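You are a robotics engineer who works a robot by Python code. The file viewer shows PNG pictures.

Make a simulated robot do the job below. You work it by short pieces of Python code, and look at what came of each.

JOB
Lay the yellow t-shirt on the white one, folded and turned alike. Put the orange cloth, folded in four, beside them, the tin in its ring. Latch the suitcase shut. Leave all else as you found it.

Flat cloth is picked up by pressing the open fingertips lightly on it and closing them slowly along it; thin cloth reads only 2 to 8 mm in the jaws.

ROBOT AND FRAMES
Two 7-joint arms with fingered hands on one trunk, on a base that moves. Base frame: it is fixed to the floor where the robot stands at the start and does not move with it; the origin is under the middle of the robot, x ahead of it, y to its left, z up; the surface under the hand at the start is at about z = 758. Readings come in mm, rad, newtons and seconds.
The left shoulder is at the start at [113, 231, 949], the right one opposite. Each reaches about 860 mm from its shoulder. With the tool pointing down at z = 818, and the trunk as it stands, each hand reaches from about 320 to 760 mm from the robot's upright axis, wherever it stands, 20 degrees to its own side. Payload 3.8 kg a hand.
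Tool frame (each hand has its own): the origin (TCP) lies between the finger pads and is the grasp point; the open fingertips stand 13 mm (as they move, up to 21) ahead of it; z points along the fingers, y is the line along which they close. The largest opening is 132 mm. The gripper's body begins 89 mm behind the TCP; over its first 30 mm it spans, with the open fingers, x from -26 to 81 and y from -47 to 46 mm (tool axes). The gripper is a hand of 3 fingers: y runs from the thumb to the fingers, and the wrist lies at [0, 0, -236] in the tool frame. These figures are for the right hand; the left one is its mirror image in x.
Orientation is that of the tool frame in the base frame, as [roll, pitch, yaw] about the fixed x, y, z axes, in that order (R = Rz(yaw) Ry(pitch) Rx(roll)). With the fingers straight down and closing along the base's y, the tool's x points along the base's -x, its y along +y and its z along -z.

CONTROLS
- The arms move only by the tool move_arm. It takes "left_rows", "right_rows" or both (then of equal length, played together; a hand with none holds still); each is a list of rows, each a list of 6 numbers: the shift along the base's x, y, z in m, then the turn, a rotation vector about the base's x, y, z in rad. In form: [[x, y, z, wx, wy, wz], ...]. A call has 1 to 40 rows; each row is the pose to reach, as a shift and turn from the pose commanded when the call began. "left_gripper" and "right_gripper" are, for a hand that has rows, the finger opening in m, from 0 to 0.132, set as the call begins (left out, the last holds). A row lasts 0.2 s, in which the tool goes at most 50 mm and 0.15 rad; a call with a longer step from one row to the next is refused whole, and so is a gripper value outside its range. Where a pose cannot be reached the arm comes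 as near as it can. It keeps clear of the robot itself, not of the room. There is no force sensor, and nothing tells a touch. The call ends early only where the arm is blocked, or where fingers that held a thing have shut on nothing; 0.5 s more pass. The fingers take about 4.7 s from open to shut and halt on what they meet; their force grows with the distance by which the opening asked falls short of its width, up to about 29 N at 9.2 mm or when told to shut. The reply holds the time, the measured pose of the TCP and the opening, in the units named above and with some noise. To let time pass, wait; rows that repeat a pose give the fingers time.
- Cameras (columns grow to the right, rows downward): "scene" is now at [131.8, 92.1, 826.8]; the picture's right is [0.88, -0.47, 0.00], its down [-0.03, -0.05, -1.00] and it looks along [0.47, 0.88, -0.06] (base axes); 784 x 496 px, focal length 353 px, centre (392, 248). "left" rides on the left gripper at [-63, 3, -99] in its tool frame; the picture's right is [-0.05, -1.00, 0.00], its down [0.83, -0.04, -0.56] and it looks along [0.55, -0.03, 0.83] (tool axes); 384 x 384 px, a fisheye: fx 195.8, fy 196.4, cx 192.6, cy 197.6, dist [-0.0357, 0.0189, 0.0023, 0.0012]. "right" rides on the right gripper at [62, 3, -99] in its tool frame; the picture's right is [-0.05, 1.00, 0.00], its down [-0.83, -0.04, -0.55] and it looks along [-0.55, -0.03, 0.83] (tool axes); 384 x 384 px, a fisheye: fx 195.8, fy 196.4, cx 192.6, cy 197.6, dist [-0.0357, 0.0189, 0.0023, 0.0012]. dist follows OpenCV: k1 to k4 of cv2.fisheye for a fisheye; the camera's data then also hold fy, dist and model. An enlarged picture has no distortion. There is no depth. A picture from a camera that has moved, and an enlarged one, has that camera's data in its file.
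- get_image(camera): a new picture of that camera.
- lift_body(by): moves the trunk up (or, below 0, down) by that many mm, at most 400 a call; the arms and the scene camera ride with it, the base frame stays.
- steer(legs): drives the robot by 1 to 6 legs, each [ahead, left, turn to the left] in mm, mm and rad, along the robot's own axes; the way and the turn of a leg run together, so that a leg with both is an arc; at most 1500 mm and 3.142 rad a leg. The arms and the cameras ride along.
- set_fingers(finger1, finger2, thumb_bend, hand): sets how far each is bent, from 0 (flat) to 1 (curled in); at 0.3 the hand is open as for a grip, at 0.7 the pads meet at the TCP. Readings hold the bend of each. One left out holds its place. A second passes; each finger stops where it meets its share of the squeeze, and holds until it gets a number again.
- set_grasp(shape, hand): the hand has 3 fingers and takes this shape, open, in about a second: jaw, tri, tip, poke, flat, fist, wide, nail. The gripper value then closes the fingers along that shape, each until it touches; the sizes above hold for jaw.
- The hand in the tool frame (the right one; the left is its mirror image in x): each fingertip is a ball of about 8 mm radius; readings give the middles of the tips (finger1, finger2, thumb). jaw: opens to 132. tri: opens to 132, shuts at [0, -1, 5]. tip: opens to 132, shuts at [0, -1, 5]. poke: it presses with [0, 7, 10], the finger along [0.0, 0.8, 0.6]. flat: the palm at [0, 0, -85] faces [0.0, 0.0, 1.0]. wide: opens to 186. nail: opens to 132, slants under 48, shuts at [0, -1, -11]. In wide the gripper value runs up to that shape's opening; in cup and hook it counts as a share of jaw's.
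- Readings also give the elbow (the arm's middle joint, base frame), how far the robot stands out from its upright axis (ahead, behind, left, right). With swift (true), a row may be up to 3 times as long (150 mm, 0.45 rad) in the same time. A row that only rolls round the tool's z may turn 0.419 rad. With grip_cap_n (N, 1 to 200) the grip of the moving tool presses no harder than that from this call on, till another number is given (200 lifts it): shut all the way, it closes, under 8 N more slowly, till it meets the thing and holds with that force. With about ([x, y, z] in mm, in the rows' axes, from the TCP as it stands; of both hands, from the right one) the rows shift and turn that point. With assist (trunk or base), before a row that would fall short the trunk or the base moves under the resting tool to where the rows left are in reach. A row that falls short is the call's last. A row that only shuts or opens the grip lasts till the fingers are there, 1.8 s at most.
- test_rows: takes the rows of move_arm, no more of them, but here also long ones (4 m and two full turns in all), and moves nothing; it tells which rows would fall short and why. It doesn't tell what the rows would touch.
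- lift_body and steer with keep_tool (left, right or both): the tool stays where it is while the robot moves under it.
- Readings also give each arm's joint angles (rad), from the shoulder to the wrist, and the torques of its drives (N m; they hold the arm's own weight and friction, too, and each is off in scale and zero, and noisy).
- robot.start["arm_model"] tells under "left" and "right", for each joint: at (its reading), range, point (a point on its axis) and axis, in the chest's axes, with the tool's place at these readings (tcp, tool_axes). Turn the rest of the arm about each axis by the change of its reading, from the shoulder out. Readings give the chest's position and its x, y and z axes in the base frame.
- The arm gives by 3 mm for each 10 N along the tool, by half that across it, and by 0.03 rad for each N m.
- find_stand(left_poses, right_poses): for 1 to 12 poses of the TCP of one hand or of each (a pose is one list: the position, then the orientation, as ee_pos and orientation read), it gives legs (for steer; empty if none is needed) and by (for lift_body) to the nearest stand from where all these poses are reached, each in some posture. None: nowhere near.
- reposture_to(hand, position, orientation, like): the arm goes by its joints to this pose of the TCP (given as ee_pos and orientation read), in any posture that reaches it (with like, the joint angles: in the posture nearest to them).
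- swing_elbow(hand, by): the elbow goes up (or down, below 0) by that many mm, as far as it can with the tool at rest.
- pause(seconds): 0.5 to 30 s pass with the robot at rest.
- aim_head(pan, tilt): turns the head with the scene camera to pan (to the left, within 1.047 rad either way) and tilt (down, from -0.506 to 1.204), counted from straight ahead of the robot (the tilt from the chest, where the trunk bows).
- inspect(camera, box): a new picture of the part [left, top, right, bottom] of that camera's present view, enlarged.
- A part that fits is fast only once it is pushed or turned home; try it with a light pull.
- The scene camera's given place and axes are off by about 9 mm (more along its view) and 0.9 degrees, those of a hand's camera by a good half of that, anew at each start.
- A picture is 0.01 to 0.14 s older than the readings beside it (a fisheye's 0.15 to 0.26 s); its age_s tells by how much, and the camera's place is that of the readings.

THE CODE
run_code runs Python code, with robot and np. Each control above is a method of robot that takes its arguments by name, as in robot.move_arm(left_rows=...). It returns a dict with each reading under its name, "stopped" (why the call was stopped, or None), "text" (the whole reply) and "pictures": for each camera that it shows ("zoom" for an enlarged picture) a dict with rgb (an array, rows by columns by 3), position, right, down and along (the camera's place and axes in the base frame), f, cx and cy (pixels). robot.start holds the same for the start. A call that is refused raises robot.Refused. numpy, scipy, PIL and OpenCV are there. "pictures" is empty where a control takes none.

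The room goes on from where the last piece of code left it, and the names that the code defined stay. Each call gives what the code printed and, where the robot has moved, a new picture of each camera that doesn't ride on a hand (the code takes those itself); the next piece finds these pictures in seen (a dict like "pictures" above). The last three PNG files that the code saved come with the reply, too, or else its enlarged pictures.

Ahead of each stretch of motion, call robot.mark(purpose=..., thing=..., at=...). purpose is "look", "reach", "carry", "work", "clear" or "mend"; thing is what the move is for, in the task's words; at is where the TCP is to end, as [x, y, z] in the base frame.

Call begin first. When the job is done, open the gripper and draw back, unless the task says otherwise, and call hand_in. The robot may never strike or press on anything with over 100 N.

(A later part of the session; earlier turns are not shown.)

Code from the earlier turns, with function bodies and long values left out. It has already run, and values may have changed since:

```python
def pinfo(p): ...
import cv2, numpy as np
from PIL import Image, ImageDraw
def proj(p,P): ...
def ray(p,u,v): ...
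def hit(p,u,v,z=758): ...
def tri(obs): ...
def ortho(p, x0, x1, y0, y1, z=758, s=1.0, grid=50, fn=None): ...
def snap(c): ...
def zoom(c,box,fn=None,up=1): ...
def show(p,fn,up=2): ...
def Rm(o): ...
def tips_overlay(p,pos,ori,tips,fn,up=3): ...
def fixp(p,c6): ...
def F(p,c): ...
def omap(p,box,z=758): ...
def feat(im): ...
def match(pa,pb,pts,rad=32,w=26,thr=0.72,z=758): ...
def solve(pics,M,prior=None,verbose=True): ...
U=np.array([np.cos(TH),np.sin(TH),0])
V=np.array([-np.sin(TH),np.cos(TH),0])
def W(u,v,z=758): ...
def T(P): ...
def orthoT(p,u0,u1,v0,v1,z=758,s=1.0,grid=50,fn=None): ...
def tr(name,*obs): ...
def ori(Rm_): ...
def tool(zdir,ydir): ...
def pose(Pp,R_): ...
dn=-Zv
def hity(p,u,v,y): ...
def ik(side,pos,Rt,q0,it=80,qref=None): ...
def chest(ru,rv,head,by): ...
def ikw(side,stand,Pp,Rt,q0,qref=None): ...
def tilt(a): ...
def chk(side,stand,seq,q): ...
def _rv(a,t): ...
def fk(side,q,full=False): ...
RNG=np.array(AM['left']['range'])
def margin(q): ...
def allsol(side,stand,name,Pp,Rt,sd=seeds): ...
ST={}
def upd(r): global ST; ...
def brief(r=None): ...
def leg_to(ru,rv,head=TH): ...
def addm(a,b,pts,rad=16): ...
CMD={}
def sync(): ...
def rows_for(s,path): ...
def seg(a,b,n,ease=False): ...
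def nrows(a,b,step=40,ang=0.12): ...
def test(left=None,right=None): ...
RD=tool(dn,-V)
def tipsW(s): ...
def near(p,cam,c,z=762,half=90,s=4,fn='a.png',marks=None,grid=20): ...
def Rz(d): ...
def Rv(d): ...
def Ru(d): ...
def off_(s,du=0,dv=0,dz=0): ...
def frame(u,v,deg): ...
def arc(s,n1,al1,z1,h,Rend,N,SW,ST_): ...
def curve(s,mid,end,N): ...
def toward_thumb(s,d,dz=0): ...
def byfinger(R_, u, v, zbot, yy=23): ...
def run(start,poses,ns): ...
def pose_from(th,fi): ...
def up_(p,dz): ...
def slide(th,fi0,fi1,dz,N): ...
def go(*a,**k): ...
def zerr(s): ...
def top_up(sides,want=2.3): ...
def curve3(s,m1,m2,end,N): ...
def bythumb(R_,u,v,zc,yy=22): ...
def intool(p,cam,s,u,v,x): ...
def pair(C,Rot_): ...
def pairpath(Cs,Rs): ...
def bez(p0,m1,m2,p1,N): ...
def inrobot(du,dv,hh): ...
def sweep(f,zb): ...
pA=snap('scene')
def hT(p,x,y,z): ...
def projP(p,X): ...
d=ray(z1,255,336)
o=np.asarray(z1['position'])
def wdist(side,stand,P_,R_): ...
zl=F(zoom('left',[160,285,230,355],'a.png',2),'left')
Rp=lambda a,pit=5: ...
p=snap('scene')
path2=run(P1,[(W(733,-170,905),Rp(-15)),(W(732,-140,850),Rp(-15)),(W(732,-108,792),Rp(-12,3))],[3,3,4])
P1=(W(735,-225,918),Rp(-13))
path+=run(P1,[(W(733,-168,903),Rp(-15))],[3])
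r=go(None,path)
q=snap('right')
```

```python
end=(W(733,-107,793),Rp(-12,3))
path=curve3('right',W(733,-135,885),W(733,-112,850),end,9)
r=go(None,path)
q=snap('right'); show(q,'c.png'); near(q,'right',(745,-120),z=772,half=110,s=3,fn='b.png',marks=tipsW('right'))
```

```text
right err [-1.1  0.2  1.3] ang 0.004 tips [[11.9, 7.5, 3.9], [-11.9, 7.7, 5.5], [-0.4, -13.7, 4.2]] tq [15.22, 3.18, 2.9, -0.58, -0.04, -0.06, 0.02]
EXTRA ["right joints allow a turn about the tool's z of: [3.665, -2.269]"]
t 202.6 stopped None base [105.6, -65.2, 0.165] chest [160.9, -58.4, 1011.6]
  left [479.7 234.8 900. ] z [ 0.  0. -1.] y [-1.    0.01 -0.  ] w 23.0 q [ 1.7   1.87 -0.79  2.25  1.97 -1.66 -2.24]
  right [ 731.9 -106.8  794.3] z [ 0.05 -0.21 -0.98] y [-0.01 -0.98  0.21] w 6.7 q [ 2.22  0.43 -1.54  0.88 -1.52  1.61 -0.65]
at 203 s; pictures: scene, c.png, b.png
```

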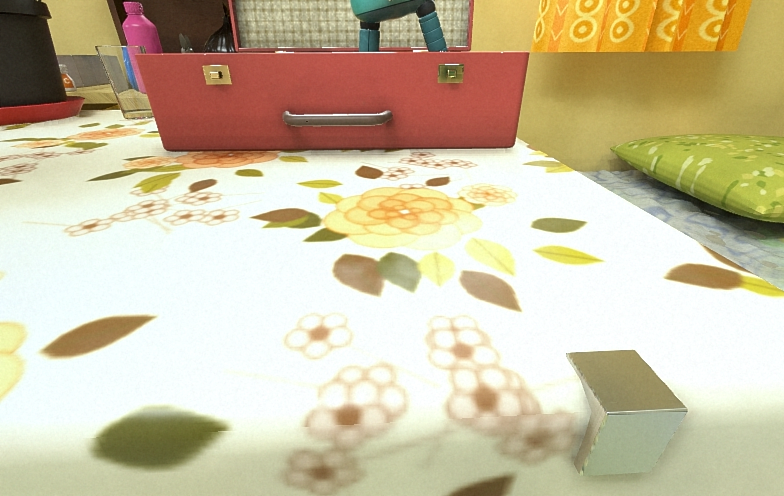

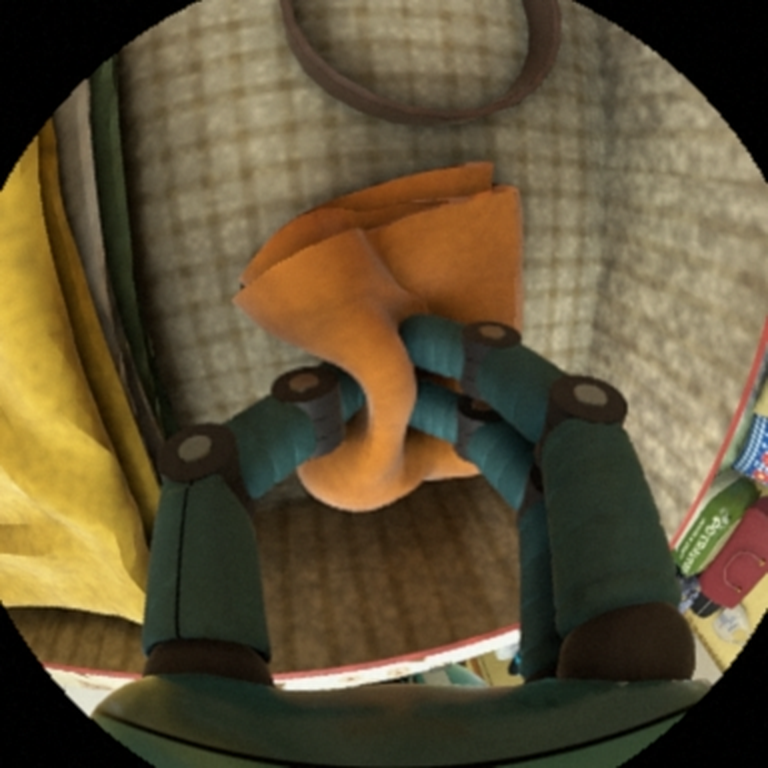

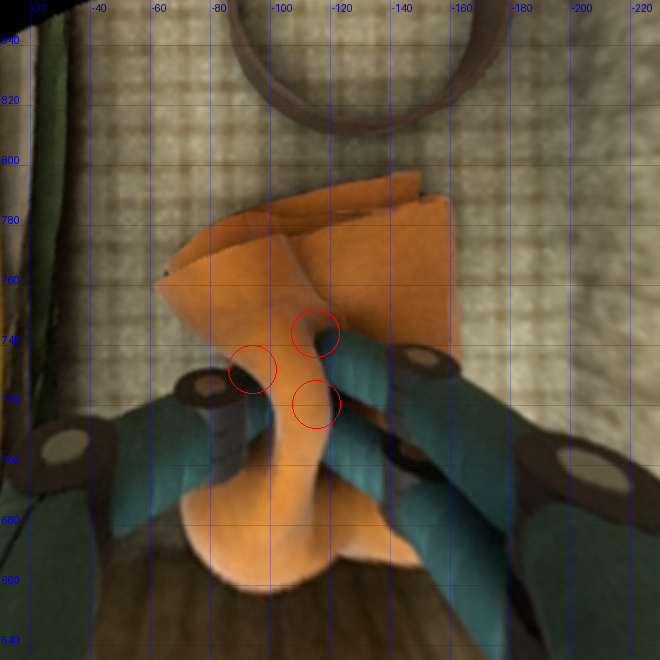

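```python
zoom('right',[100,60,280,240],'a.png',2); zoom('right',[140,170,280,310],'b.png',2)
print([T(t) for t in tipsW('right')])
```

```text
[array([ 743.9, -115. ,  792.7]), array([ 720.2, -115.5,  789.8]), array([731.9, -94.3, 787.4])]
at 203 s; pictures: a.png, b.png
```

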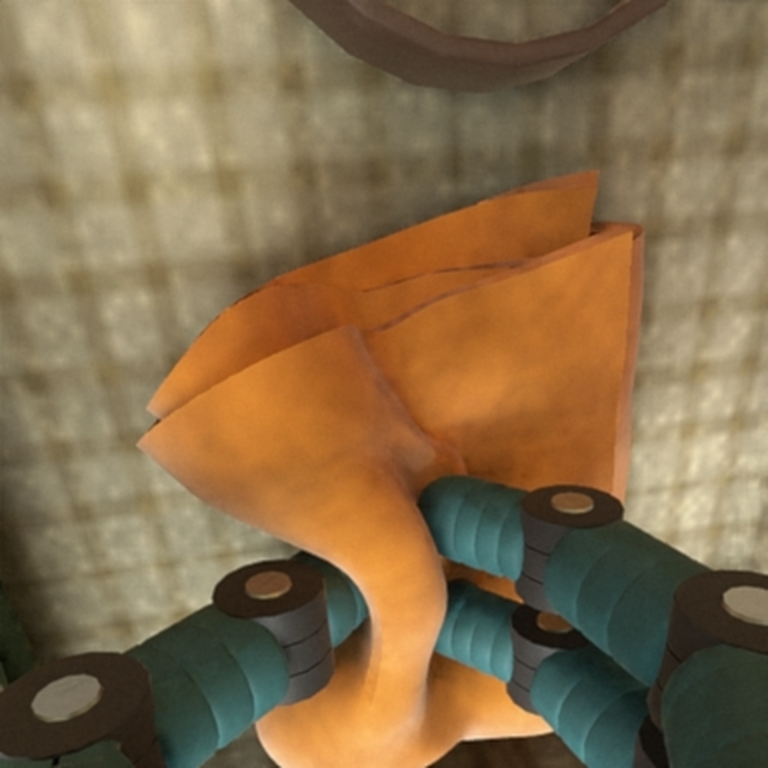

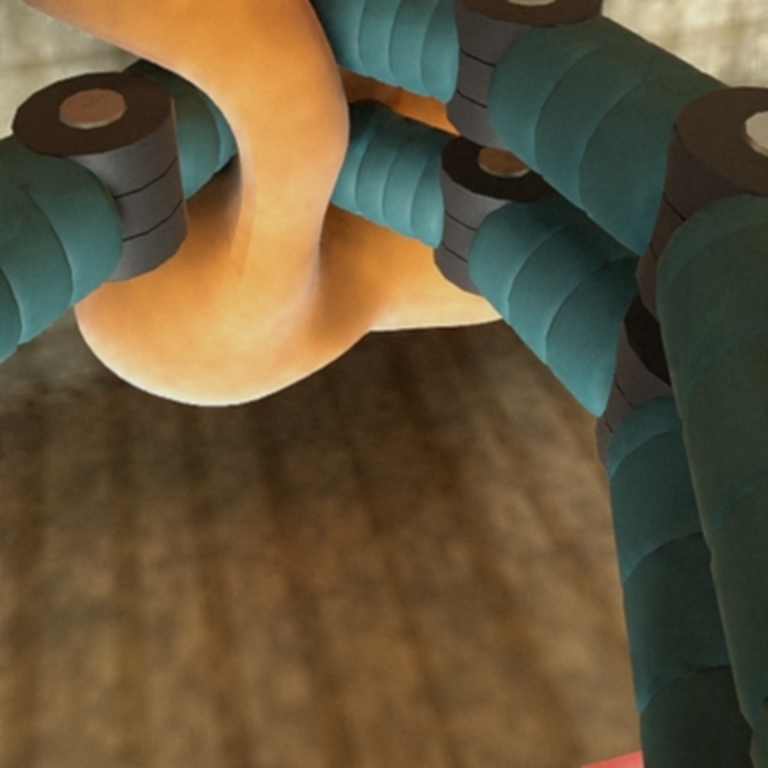

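```python
a=(W(733,-99,795),Rp(-9,3)); b=(W(733,-88,799),Rp(0,3)); c=(W(733,-76,810),Rp(10,3)); d=(W(730,-74,850),Rp(10,3))
path=run(CMD['right'],[a,b,c,d],[2,3,2,2])
test(right=path)
robot.mark(purpose='clear',thing='orange cloth',at=[float(x) for x in d[0]])
r=go(None,path,None,36)
q=snap('right'); show(q,'c.png'); near(q,'right',(745,-120),z=775,half=110,s=3,fn='b.png',marks=tipsW('right'))
```

```text
every row is in reach
right fingertips at the last pose, as now bent (base frame): [[744.0, 49.0, 844.0], [721.0, 45.0, 842.0], [729.0, 69.0, 847.0]]
right err [-0.9 -0.1 -0.9] ang 0.008 tips [[12.4, 26.3, 6.0], [-11.1, 26.3, 6.1], [0.2, -28.0, 3.8]] tq [17.18, 3.74, 5.08, -0.63, 0.0, -0.14, -0.11]
EXTRA ["right joints allow a turn about the tool's z of: [3.665, -2.269]"]
t 205.0 stopped None base [105.6, -65.2, 0.165] chest [161.4, -58.4, 1011.5]
  left [480.1 234.8 899.8] z [ 0.  0. -1.] y [-1.    0.01 -0.  ] w 23.0 q [ 1.7   1.87 -0.79  2.25  1.97 -1.66 -2.24]
  right [729.1 -74.1 849.1] z [ 0.06  0.18 -0.98] y [ 0.01 -0.98 -0.18] w 35.8 q [ 2.2   0.62 -1.34  1.08 -1.4   1.46 -0.64]
at 205 s; pictures: scene, c.png, b.png
```

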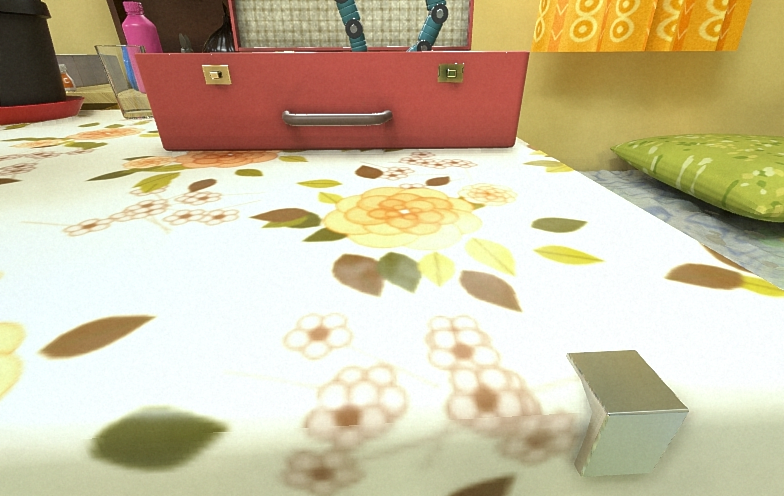

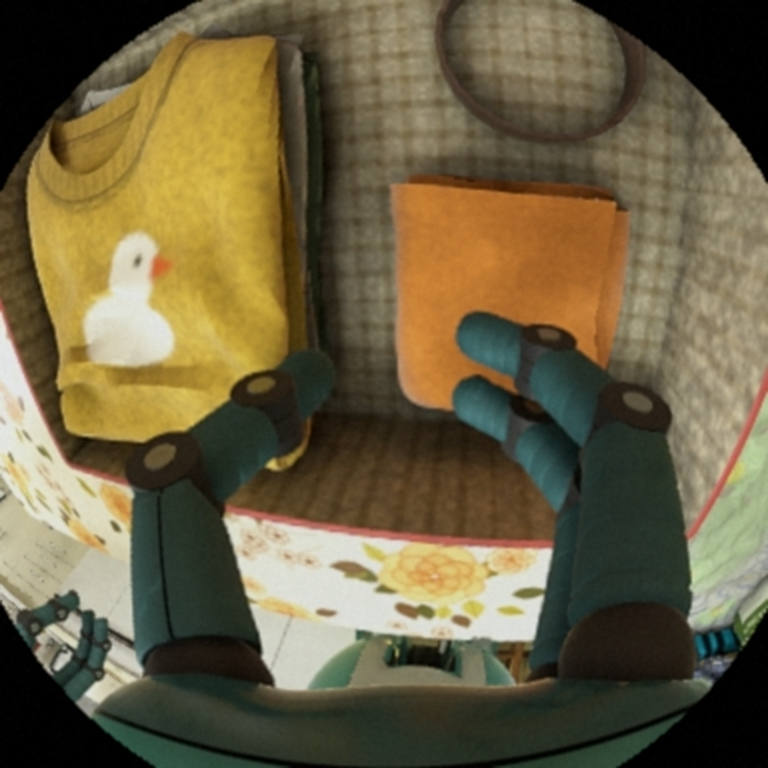

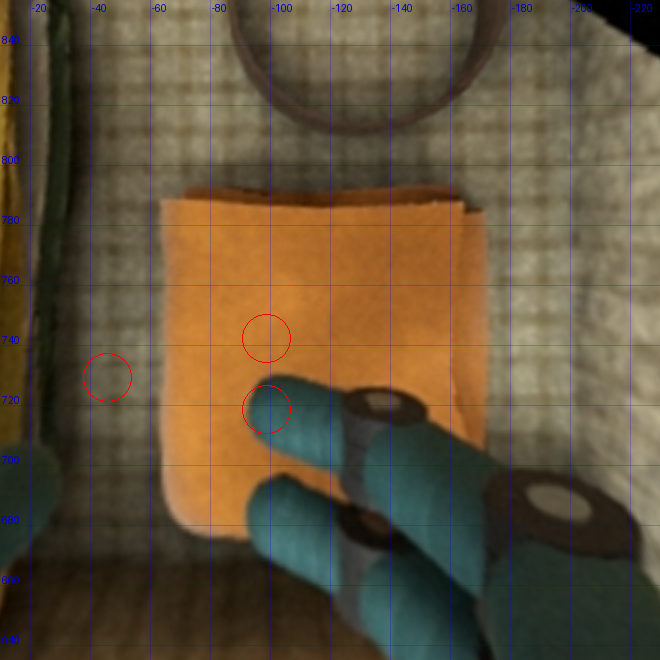

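```python
qR_ring1=q
robot.mark(purpose='look',thing='tin',at=[float(x) for x in CMD['left'][0]])
r=upd(robot.aim_head(pan=0.75,tilt=-0.4))
pB=snap('scene'); show(pB,'a.png'); fB=F(pB,'scene'); print(T(fB['position']))
print(projP(fB,W(612,684,780)), projP(fB,W(960,-28,1106)))
```

```text
[266.7 -24.1 899.4]
(np.float64(189.86859261381176), np.float64(307.71487886581593)) (np.float64(633.675976679623), np.float64(114.95984538814713))
at 206 s; pictures: scene, a.png
```

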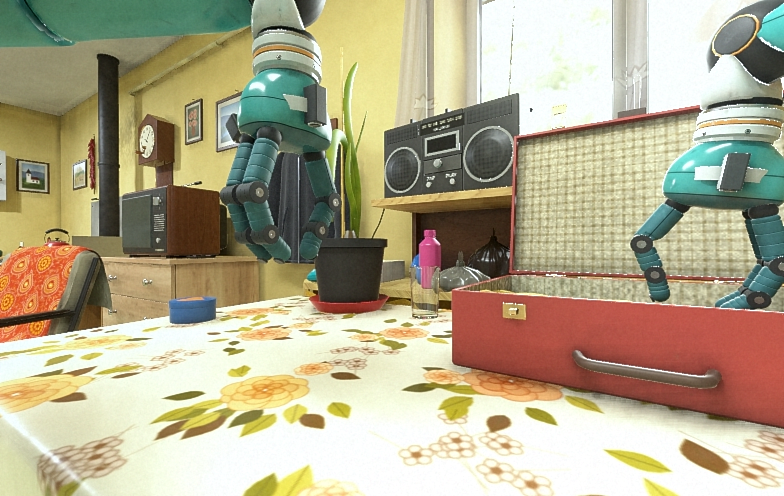

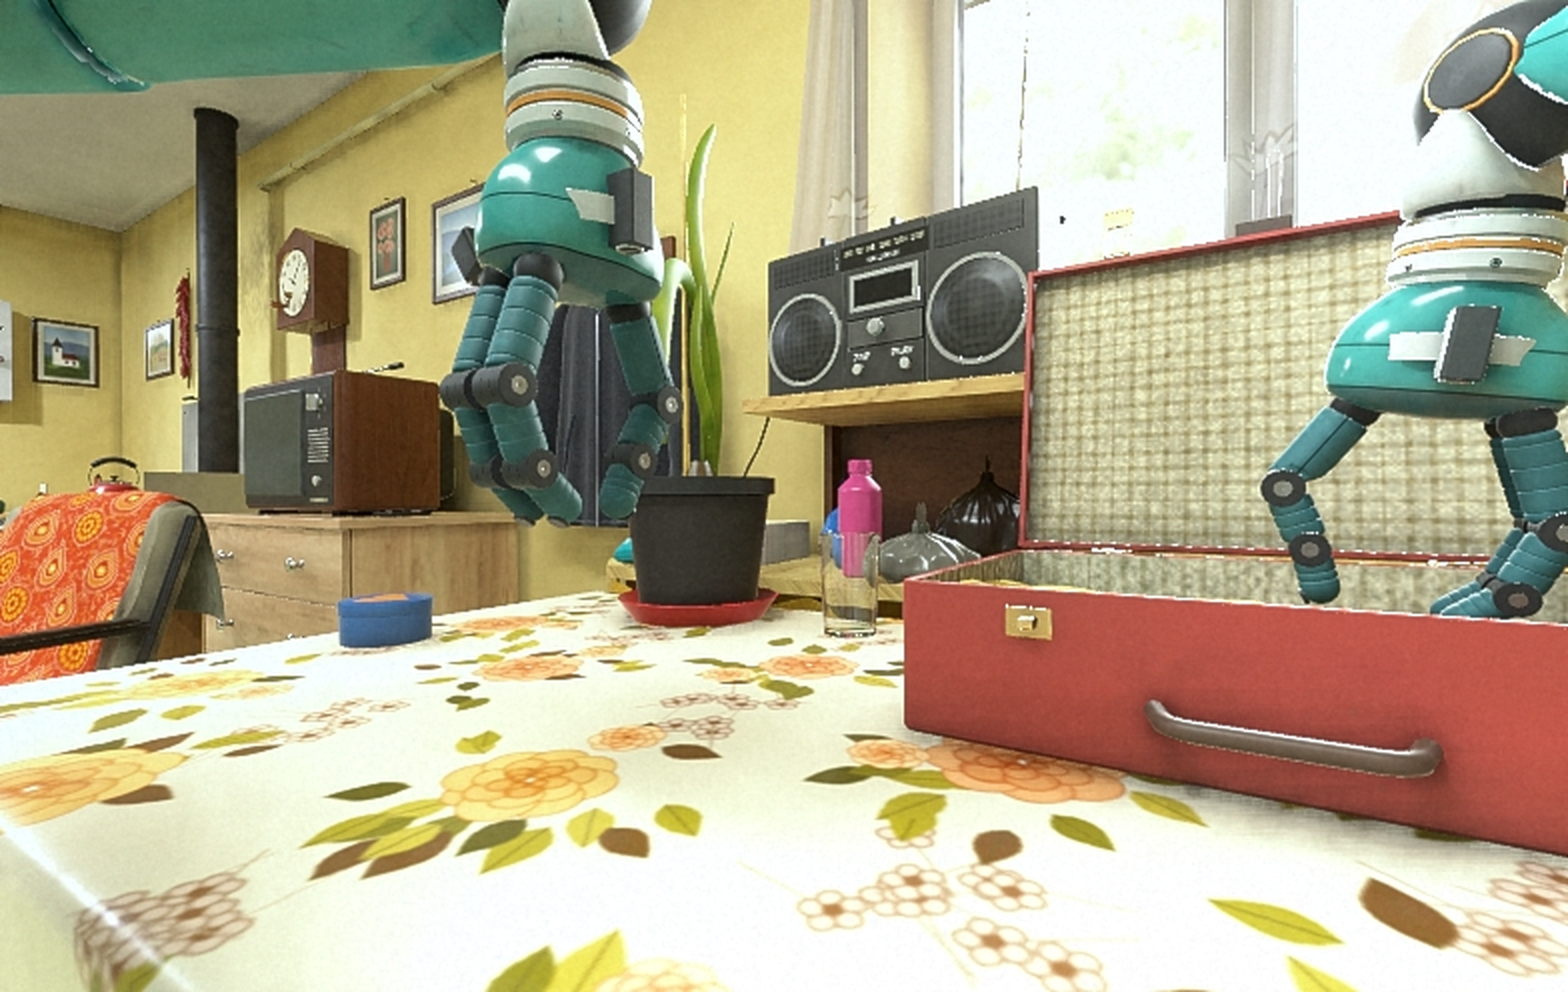

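```python
zt=F(zoom('scene',[140,275,250,345],'a.png',1),'scene')
zlid=F(zoom('scene',[500,70,700,196],'b.png',2),'scene')
def RT(az,pit,cam='near'):
    # hand leaning so that the fingers point along azimuth az (table frame), closing axis level
    a=np.radians(az); h=np.cos(a)*U+np.sin(a)*V; l=-np.sin(a)*U+np.cos(a)*V
    z=np.sin(np.radians(pit))*h+np.cos(np.radians(pit))*dn
    return tool(z,-l if cam=='near' else l)
print(np.round(RT(0,0)-RD,3))
qL=np.array(ST['left_joint angles']); print(RNG)
st0=(92.6,-82.1,0.165,-170)
print(chest(*st0)[0],ST['chest position'],ST['chest axes'])
for pit in (18,22,26):
  for az in (40,50,60):
    q_,e,a=ikw('left',st0,W(612,684,792),RT(az,pit),np.array([1.5,1.2,-1.2,0.8,1.5,-1.2,0.0])); print(pit,az,np.round(q_,2),round(e,1),round(a,3))
for hd in (0,-10,-20,-25):
  for pit in (20,24):
   for az in (-25,-35):
    q_,e,a=ikw('left',(92.6,-82.1,0.165+np.radians(hd),-170),W(853,-131,797),RT(az,pit),np.array([1.5,1.2,-1.2,0.8,1.5,-1.2,0.0])); print('ring',hd,pit,az,np.round(q_,2),round(e,1),round(a,3))
```

```text
[[0. 0. 0.]
 [0. 0. 0.]
 [0. 0. 0.]]
[[-1.15192  2.96706]
 [-0.40143  2.56563]
 [-2.56563  2.56563]
 [ 0.03491  2.51327]
 [-2.86234  2.86234]
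 [-2.00713  2.00713]
 [-3.00197  3.00197]]
[ 145.94810531  -58.02935157 1015.42      ] [161.4, -58.4, 1011.5] [[0.8373, 0.142, -0.528], [-0.1672, 0.9859, 0.0], [0.5206, 0.0883, 0.8492]]
18 40 [ 1.4   1.56 -1.08  0.57  1.76 -1.2  -1.49] 0.0 0.0
18 50 [ 1.43  1.55 -1.11  0.59  1.7  -1.21 -1.27] 0.0 0.0
18 60 [ 1.47  1.53 -1.13  0.58  1.63 -1.24 -1.07] 0.2 0.0
22 40 [ 1.32  1.66 -1.1   0.77  1.8  -1.07 -1.38] 0.1 0.0
22 50 [ 1.36  1.64 -1.13  0.79  1.71 -1.09 -1.14] 0.1 0.0
22 60 [ 1.41  1.62 -1.16  0.78  1.62 -1.14 -0.93] 0.0 0.0
26 40 [ 1.27  1.73 -1.14  0.92  1.82 -0.94 -1.3 ] 0.0 0.0
26 50 [ 1.32  1.71 -1.16  0.94  1.69 -0.98 -1.04] 0.0 0.0
26 60 [ 1.37  1.68 -1.19  0.92  1.58 -1.05 -0.82] 0.1 0.0
ring 0 20 -25 [ 2.1   0.09 -1.29  0.06  1.56 -1.2  -1.58] 26.1 0.005
ring 0 20 -35 [ 2.09  0.1  -1.27  0.03  1.61 -1.21 -1.81] 28.6 0.006
ring 0 24 -25 [ 2.1   0.09 -1.3   0.06  1.57 -1.13 -1.58] 10.5 0.002
ring 0 24 -35 [ 2.05  0.24 -1.29  0.33  1.58 -1.13 -1.65] 13.6 0.003
ring -10 20 -25 [ 1.97  0.56 -1.25  0.7   1.42 -1.25 -1.24] 0.2 0.0
ring -10 20 -35 [ 1.96  0.56 -1.23  0.67  1.47 -1.24 -1.46] 0.0 0.0
ring -10 24 -25 [ 1.94  0.63 -1.26  0.87  1.37 -1.18 -1.13] 0.1 0.0
ring -10 24 -35 [ 1.93  0.64 -1.24  0.84  1.44 -1.17 -1.37] 0.0 0.0
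ring -20 20 -25 [ 1.86  0.92 -1.24  1.09  1.4  -1.26 -1.04] 0.0 0.0
ring -20 20 -35 [ 1.85  0.94 -1.22  1.07  1.45 -1.24 -1.26] 0.1 0.0
ring -20 24 -25 [ 1.85  0.97 -1.25  1.2   1.35 -1.2  -0.97] 0.0 0.0
ring -20 24 -35 [ 1.83  0.99 -1.23  1.18  1.42 -1.17 -1.19] 0.2 0.0
ring -25 20 -25 [ 1.81  1.09 -1.23  1.23  1.4  -1.26 -0.98] 0.1 0.0
ring -25 20 -35 [ 1.79  1.1  -1.2   1.21  1.46 -1.24 -1.2 ] 0.0 0.0
ring -25 24 -25 [ 1.79  1.13 -1.24  1.32  1.35 -1.19 -0.91] 0.0 0.0
ring -25 24 -35 [ 1.77  1.15 -1.21  1.3   1.42 -1.16 -1.14] 0.0 0.0
at 206 s; pictures: a.png, b.png
```

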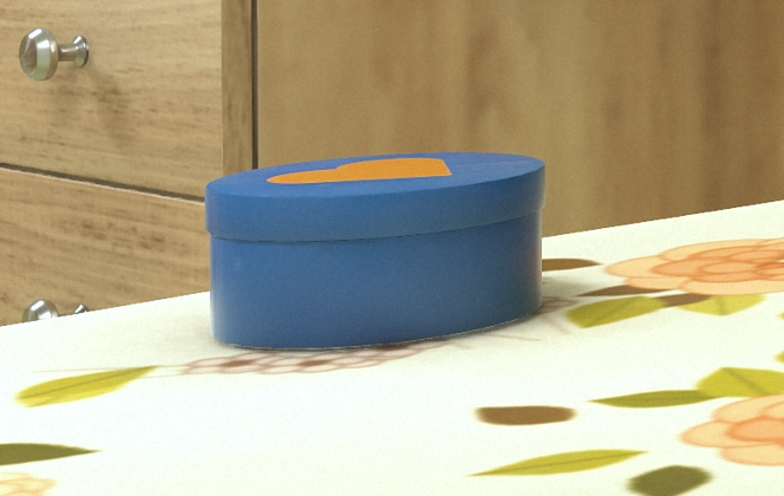

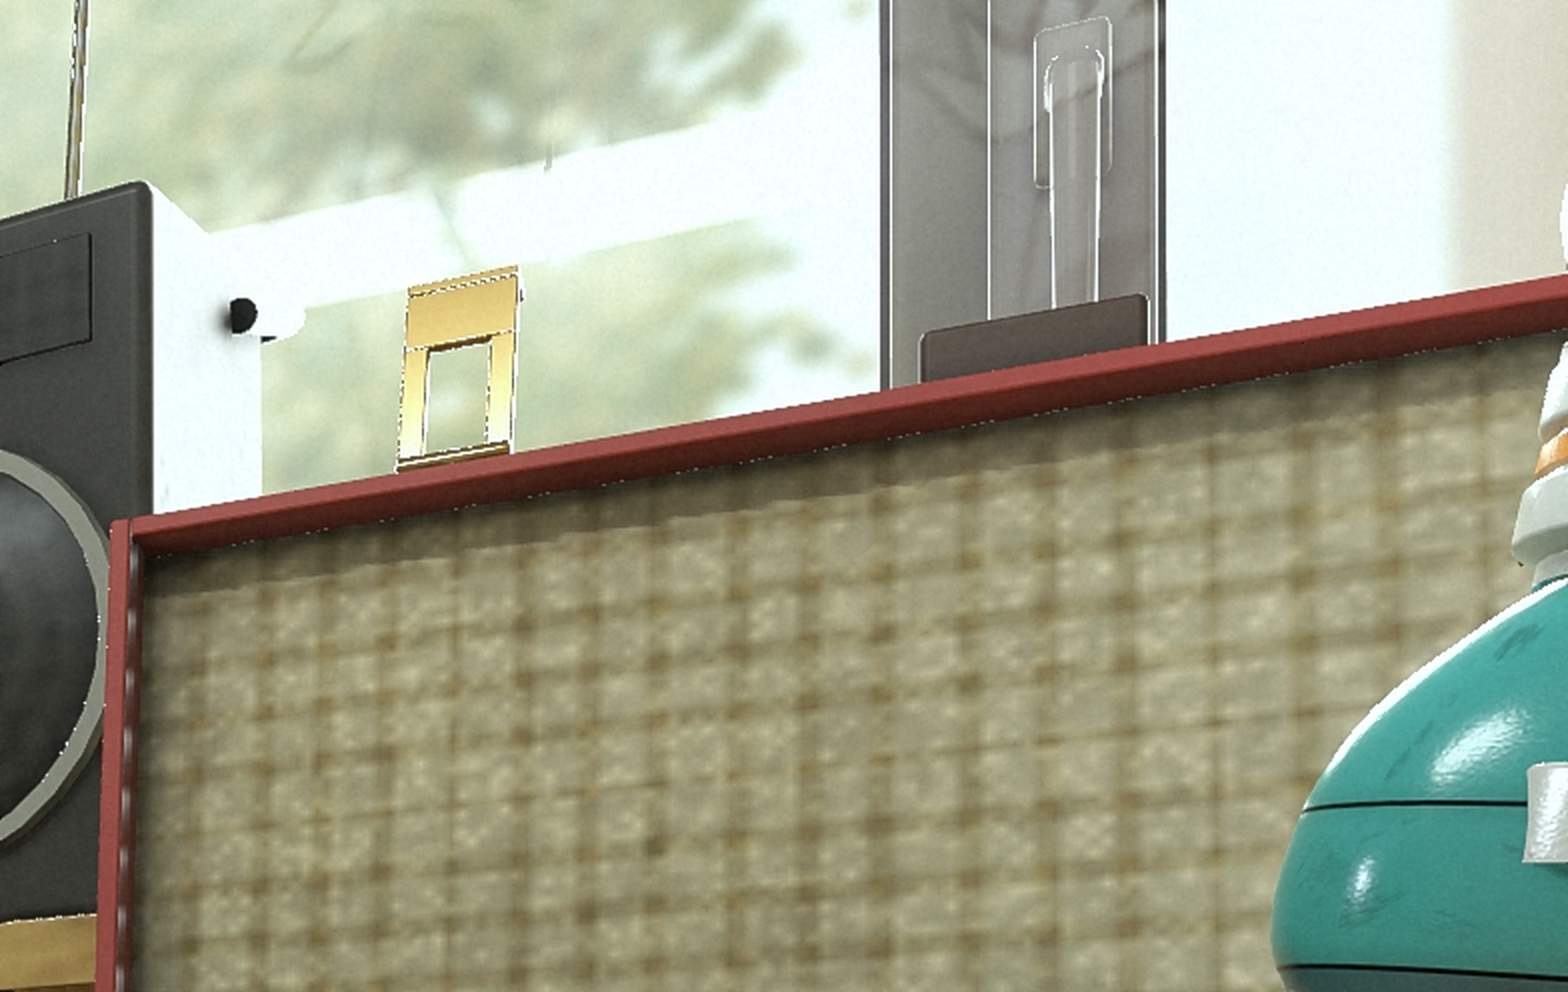

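```python
from scipy.optimize import least_squares
def circ_fit(obs,x0,free=None):
    # obs: list of (picture, pixel, level key); x0: dict u,v,r, z-levels
    keys=list(x0); free=free or keys
    def res(x):
        P=dict(x0); P.update(zip(free,x)); out=[]
        for p,(px,py),zk,rk in obs:
            th=np.linspace(0,2*np.pi,1441); C=W(P['u'],P['v'],P[zk])[None]+P[rk]*(np.cos(th)[:,None]*U+np.sin(th)[:,None]*V)
            d=ray(p,px,py); d=d/np.linalg.norm(d); w=C-np.asarray(p['position']); dist=np.linalg.norm(w-(w@d)[:,None]*d,axis=1)
            k=dist.argmin(); X=hit(p,px,py,P[zk]); sg=np.sign(np.linalg.norm((X-W(P['u'],P['v'],P[zk])))-P[rk])
            out.append(sg*dist[k])
        return out
    s_=least_squares(res,[x0[k] for k in free],diff_step=1e-4); return dict(zip(free,np.round(s_.x,1))),np.round(s_.fun,1)
obs=[(zt,(205,188),'zt','r'),(zt,(545,166),'zt','r'),(zt,(300,198),'zt','r'),(zt,(450,187),'zt','r'),(zt,(400,153),'zt','r'),(zt,(300,160),'zt','r'),
     (zt,(213,338),'z0','rb'),(zt,(300,350),'z0','rb'),(zt,(450,338),'z0','rb'),(zt,(541,308),'z0','rb'),
     (zt,(300,241),'zb','r'),(zt,(450,229),'zb','r')]
print(circ_fit(obs,dict(u=612,v=684,r=39,rb=38,zt=798,zb=785,z0=758),['u','v','r','rb','zt','zb']))
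zl_=F(zoom('left',[130,0,330,120],'a.png',2),'left'); show(snap('left'),'b.png')
```

```text
({'u': np.float64(611.6), 'v': np.float64(669.4), 'r': np.float64(40.5), 'rb': np.float64(38.9), 'zt': np.float64(797.4), 'zb': np.float64(786.3)}, array([-0.2,  0.1,  0.2,  0.1, -0.1,  0.4,  0. , -0.2,  0.3, -0.1,  0.1,
       -0. ]))
at 206 s; pictures: a.png, b.png
```

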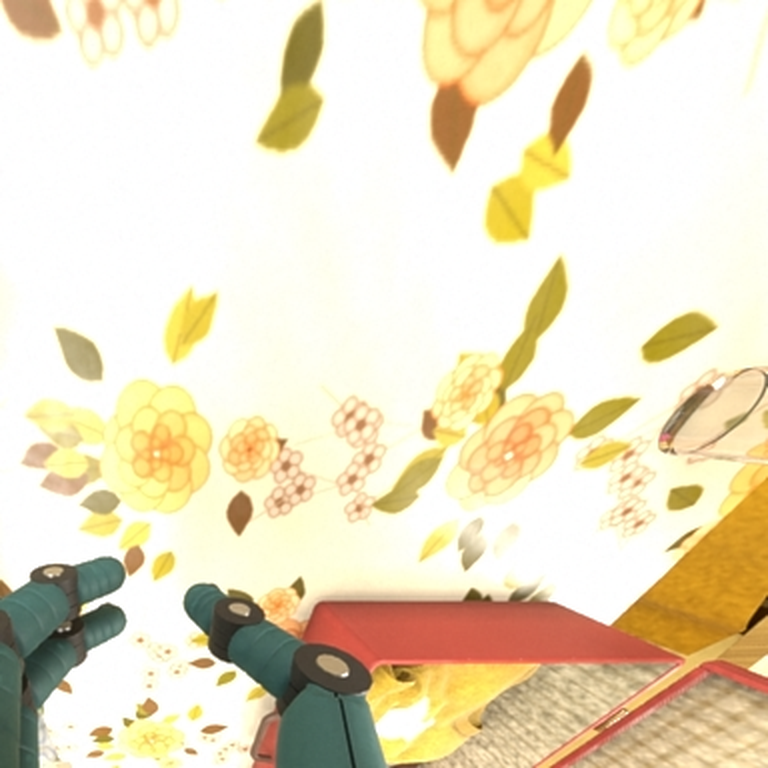

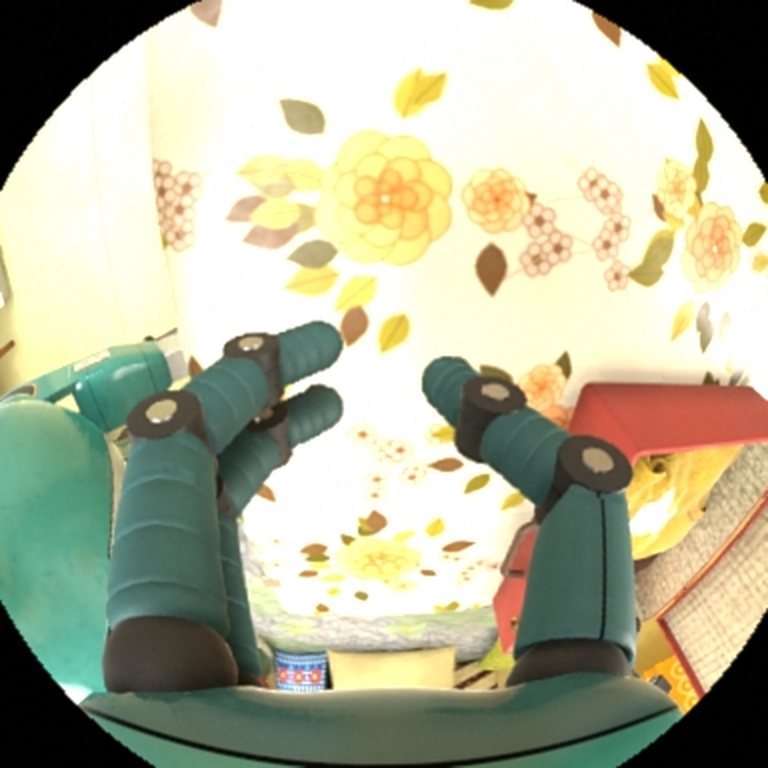

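```python
fA=F(pA,'scene')
im=Image.fromarray(pA['rgb']).crop((220,0,490,60)).resize((1620,360),Image.LANCZOS); im.save('a.png')
tr('lid top-left outer corner',(fA,464.5/2,26/2),(zlid,112/2,521/2))
tr('tab top-left',(fA,681/2,5/2),(zlid,921/2,335/2))
tr('tab top-right',(fA,729/2,4/2),(zlid,1146/2,295/2))
tr('hasp L base-left',(fA,549/2,21/2),(zlid,398/2,464/2))
tr('hasp L base-right',(fA,578/2,20/2),(zlid,509/2,446/2))
tr('hinge left corner (lid)',(fA,514/2,361/2),(fB,1019/2,546/2))
tr('case FL top',(fA,375/2,515/2),(fB,905/2,582/2))
tr('case FL bottom',(fA,413/2,636/2),(fB,906/2,727/2))
tr('staple L plate TL',(fA,480/2,530/2),(fB,1004/2,604/2))
tr('staple L plate BR',(fA,527/2,556/2),(fB,1052/2,640/2))
zs=F(zoom('scene',[485,290,545,328],'b.png',1),'scene')
```

```text
lid top-left outer corner [ 965.4  162.5 1106.9] [0.5 0.5]
tab top-left [ 981.    -5.5 1120.9] [0.3 0.3]
tab top-right [ 980.6  -44.3 1121. ] [0.7 0.7]
hasp L base-left [ 972.1   98.2 1110.4] [0.3 0.3]
hasp L base-right [ 973.9   75.2 1110.8] [0.6 0.6]
hinge left corner (lid) [938.  165.5 844.6] [0.9 0.9]
case FL top [659.7 155.6 843.2] [1.3 1.3]
case FL bottom [652.1 152.2 758.2] [1.5 1.5]
staple L plate TL [653.6  93.8 835.9] [1. 1.]
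staple L plate BR [649.6  67.9 819.9] [1.2 1.2]
at 206 s; pictures: a.png, b.png
```

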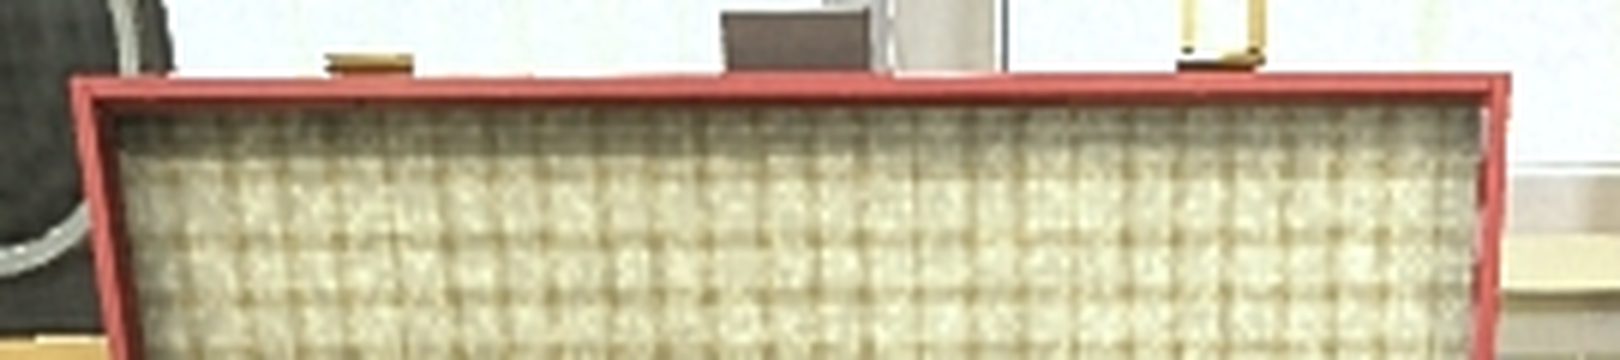

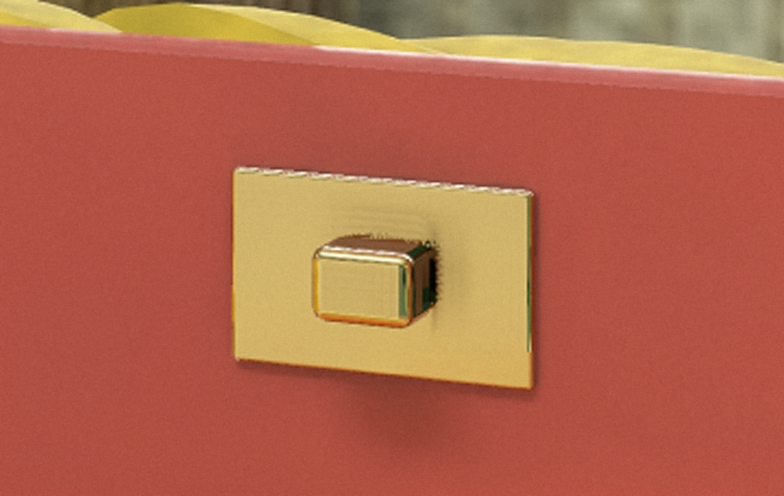

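```python
RTin=RT(45,18)
tinP=W(610,675,790)
pre=(tinP-75*RTin[:,2],RTin)
N=18
pl=curve3('left',W(490,380,915),pre[0]-70*RTin[:,2]+W(-20,-60,-20),pre,N)
pr=curve3('right',W(725,-80,930),W(690,-150,945),(W(590,-175,935),Rv(12)@RD),9); pr=pr+[pr[-1]]*(N-9)
test(left=pl+[(tinP,RTin)],right=pr+[pr[-1]])
print([np.round(T(x[0])) for x in pl[::3]])
```

```text
every row is in reach
left fingertips at the last pose, as now bent (base frame): [[494.0, 752.0, 781.0], [507.0, 771.0, 788.0], [467.0, 784.0, 785.0]]
right fingertips at the last pose, as now bent (base frame): [[628.0, -94.0, 930.0], [605.0, -97.0, 925.0], [607.0, -42.0, 930.0]]
[array([482., 260., 903.]), array([494., 338., 907.]), array([513., 420., 907.]), array([535., 499., 902.]), array([558., 570., 891.]), array([581., 629., 875.])]
at 206 s; pictures: scene
```

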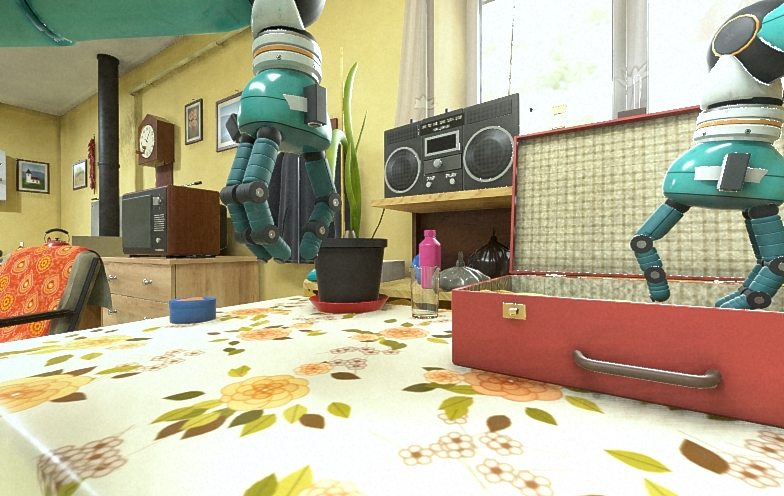

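```python
robot.mark(purpose='reach',thing='tin',at=[float(x) for x in tinP])
r=go(pl,pr,108,None)
q=snap('left'); show(q,'c.png'); qT1=q
near(q,'left',(610,675),z=797,half=80,s=4,fn='b.png',marks=tipsW('left'))
```

```text
left err [ 0.4  0.5 -0.6] ang 0.005 tips [[-11.9, 61.6, 5.4], [12.5, 61.5, 4.4], [0.1, -63.9, 3.9]] tq [10.02, 18.92, 5.25, -0.43, -0.1, 0.31, 0.09]
right err [-0.5 -0.1 -1.1] ang 0.005 tips [[12.3, 26.3, 6.6], [-11.1, 26.3, 6.1], [0.2, -28.0, 3.8]] tq [12.78, 2.17, 5.43, -1.87, -0.24, -0.05, -0.04]
EXTRA ["left joints allow a turn about the tool's z of: [1.745, -4.189]", "right joints allow a turn about the tool's z of: [3.142, -2.793]"]
t 210.9 stopped None base [105.6, -65.2, 0.165] chest [161.4, -58.4, 1011.2]
  left [594.  659.1 860.7] z [ 0.22  0.21 -0.95] y [ 0.71 -0.71  0.01] w 106.4 q [ 1.43  1.83 -0.99  0.94  1.73 -1.29 -1.22]
  right [ 589.5 -175.1  933.9] z [ 0.21  0.   -0.98] y [-0. -1. -0.] w 35.8 q [ 2.38  1.08 -1.35  1.94 -1.39  1.58 -0.18]
at 211 s; pictures: scene, c.png, b.png
```

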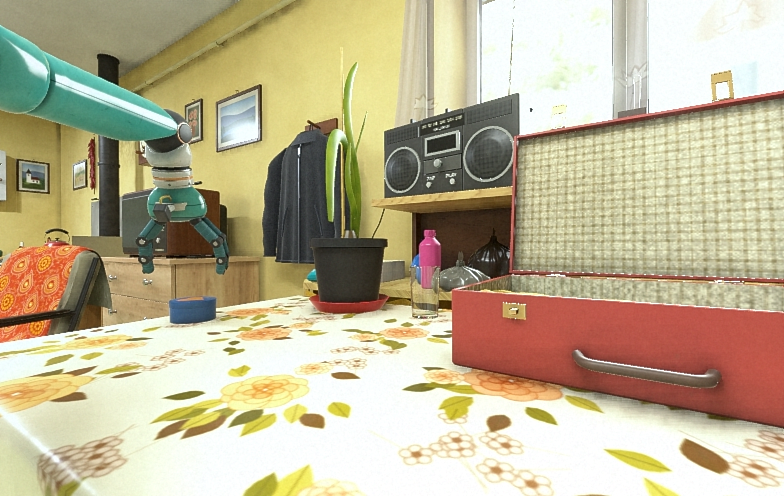

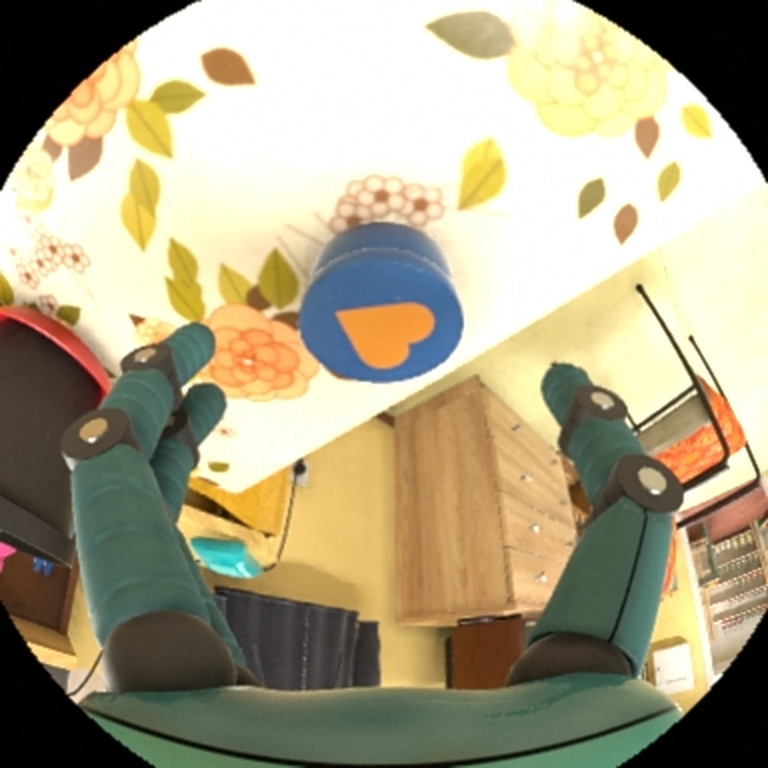

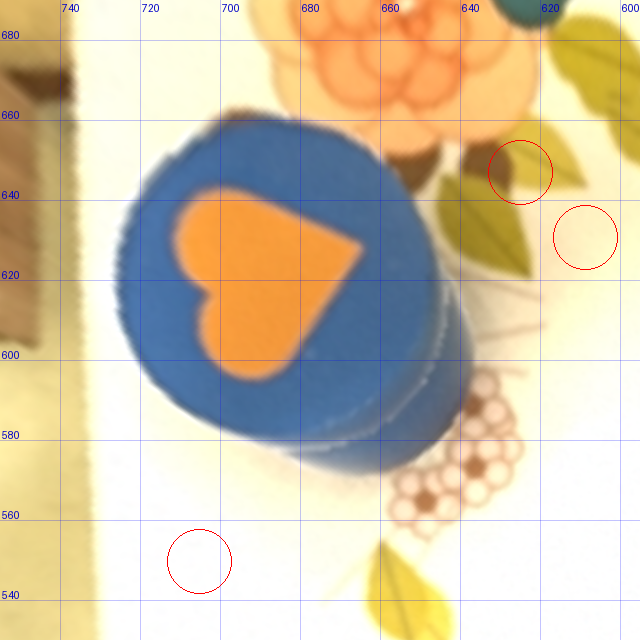

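```python
zT=F(zoom('left',[135,95,250,210],'a.png',2),'left')
import cv2
def blue_edge(p):
    im=p['rgb'].astype(float); m=((im[...,2]-im[...,0])>25).astype(np.uint8)
    m=cv2.morphologyEx(m,cv2.MORPH_CLOSE,np.ones((3,3),np.uint8))
    cs,_=cv2.findContours(m,cv2.RETR_EXTERNAL,cv2.CHAIN_APPROX_NONE); c=max(cs,key=cv2.contourArea)[:,0,:]
    return c
c=blue_edge(zT); print(c.min(0),c.max(0))
# silhouette fit of a cylinder (body rb from z0 to zb, lid r from zb to zt)
def sil(p,u,v,z0,h,r,rb,axis=None):
    th=np.linspace(0,2*np.pi,180,endpoint=False); e=np.cos(th)[:,None]*U+np.sin(th)[:,None]*V
    P=np.vstack([W(u,v,z0)+rb*e,W(u,v,z0+h-11)+r*e,W(u,v,z0+h)+r*e]); d=P-np.asarray(p['position'])
    xy=np.stack([p['cx']+p['f']*(d@p['right'])/(d@p['along']),p['cy']+p['f']*(d@p['down'])/(d@p['along'])],1)
    return cv2.convexHull(xy.astype(np.float32))
def fit_tin(p,c,x0,free):
    def res(x):
        P=dict(x0);P.update(zip(free,x)); H=sil(p,P['u'],P['v'],P['z0'],P['h'],P['r'],P['r']-1.3)
        return [cv2.pointPolygonTest(H,(float(a),float(b)),True)-0.5 for a,b in c[::6]]
    s_=least_squares(res,[x0[k] for k in free],diff_step=2e-4,loss='soft_l1'); return dict(zip(free,np.round(s_.x,1))),round(float(np.sqrt(np.mean(s_.fun**2))),2)
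for z0 in (755,758,761):
    print(z0,fit_tin(zT,c,dict(u=620,v=685,z0=z0,h=40,r=40.5),['u','v','h','r']))
print(T(zT['position']))
```

```text
[64 89] [309 327]
755 ({'u': np.float64(636.5), 'v': np.float64(704.4), 'h': np.float64(18.2), 'r': np.float64(46.6)}, 10.22)
758 ({'u': np.float64(634.7), 'v': np.float64(702.6), 'h': np.float64(17.9), 'r': np.float64(45.8)}, 10.22)
761 ({'u': np.float64(632.9), 'v': np.float64(700.7), 'h': np.float64(17.7), 'r': np.float64(45.0)}, 10.22)
[531.8 594.9 936.3]
at 211 s; pictures: a.png
```

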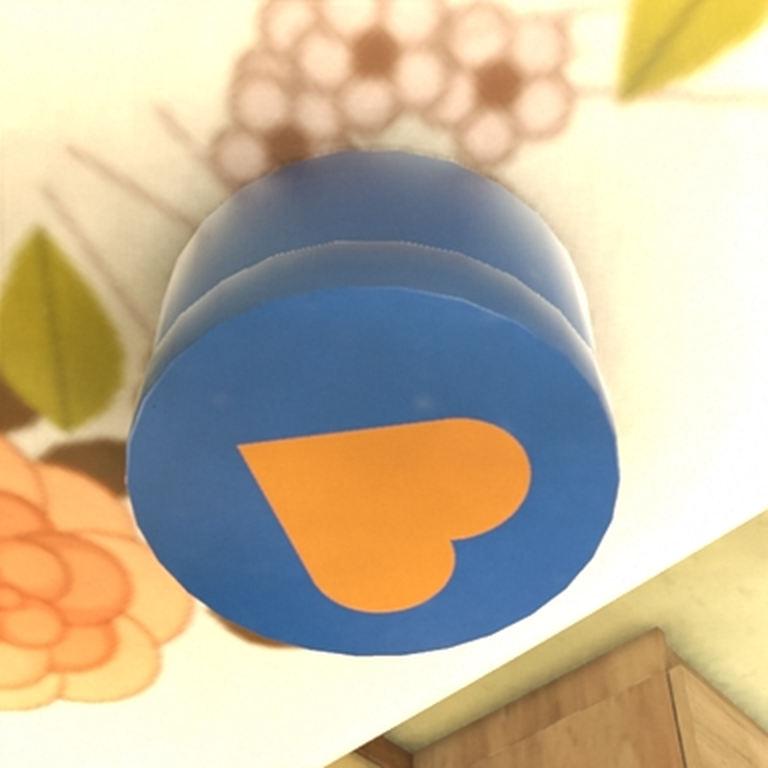

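```python
h2=lambda x,y:(x/2,y/2)
obsT=[(zT,h2(*xy),'zt','r') for xy in [(127,480),(619,470),(380,655),(380,286),(200,600),(560,590),(230,332),(520,326)]]+\
     [(zT,h2(*xy),'z0','rb') for xy in [(375,151),(250,184),(500,183),(190,243),(560,236)]]+[(zT,h2(*xy),'zb','r') for xy in [(375,240),(250,268),(500,268)]]
for z0 in (755,758,761):
    print(z0,circ_fit(obsT,dict(u=620,v=685,r=40,rb=39,zt=798,zb=786,z0=z0),['u','v','r','rb','zt','zb']))
```

```text
755 ({'u': np.float64(621.7), 'v': np.float64(689.3), 'r': np.float64(40.1), 'rb': np.float64(39.3), 'zt': np.float64(796.1), 'zb': np.float64(783.5)}, array([ 0.7,  0.2, -0.2,  0.4,  0.2, -0.4, -1. ,  0.1, -0.5, -0.1, -0. ,
        0.1,  0.4, -0. , -0.1,  0.2]))
758 ({'u': np.float64(621.2), 'v': np.float64(688.8), 'r': np.float64(39.9), 'rb': np.float64(39.8), 'zt': np.float64(796.8), 'zb': np.float64(784.3)}, array([ 0.7,  0.2, -0.2,  0.4,  0.2, -0.4, -1. ,  0.1, -0.2,  0.1,  0.1,
       -0.2,  0.2, -0.1, -0.1,  0.1]))
761 ({'u': np.float64(619.4), 'v': np.float64(686.9), 'r': np.float64(39.1), 'rb': np.float64(38.8), 'zt': np.float64(799.6), 'zb': np.float64(787.3)}, array([ 0.7,  0.2, -0.2,  0.4,  0.2, -0.4, -1. ,  0.1, -0.3, -0. ,  0.1,
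       -0.1,  0.3, -0.1, -0.1,  0.1]))
at 211 s; pictures: none, as the robot has not moved
```

```python
tinP=W(620,687.3,793)
pl=curve('left',tinP-35*RTin[:,2]+W(3,3,0),(tinP,RTin),4)
t_=robot.test_rows(left_rows=rows_for('left',pl))['text']; print(t_)
if 'every row' in t_:
    robot.mark(purpose='reach',thing='tin',at=[float(x) for x in tinP])
    r=go(pl,None,100,None)
    q=snap('left'); show(q,'c.png'); near(q,'left',(621,688),z=797,half=80,s=4,fn='b.png',marks=tipsW('left')); zoom('scene',[130,245,250,335],'a.png')
    print([T(t) for t in tipsW('left')])
```

```text
every row is in reach
left fingertips at the last pose, as now bent (base frame): [[536.0, 742.0, 784.0], [549.0, 760.0, 791.0], [439.0, 823.0, 788.0]]
left err [ 0.4  0.3 -0.7] ang 0.006 tips [[-12.2, 57.0, 5.3], [12.4, 56.8, 4.8], [0.0, -59.1, 3.4]] tq [11.35, 20.06, 3.72, 0.33, 0.04, 0.4, 0.12]
EXTRA ["left joints allow a turn about the tool's z of: [1.571, -4.363]"]
t 212.2 stopped None base [105.6, -65.2, 0.165] chest [161.4, -58.4, 1010.9]
  left [620.4 687.6 792.3] z [ 0.22  0.21 -0.95] y [ 0.71 -0.71  0.01] w 96.9 q [ 1.49  1.58 -1.06  0.56  1.72 -1.22 -1.41]
  right [ 589.5 -175.1  934. ] z [ 0.21  0.   -0.98] y [-0. -1. -0.] w 35.8 q [ 2.39  1.08 -1.35  1.94 -1.38  1.59 -0.18]
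[array([653.6, 640.2, 783.8]), array([669.9, 656.7, 791.9]), array([579.5, 730.2, 788.8])]
at 212 s; pictures: scene, c.png, b.png, a.png
```

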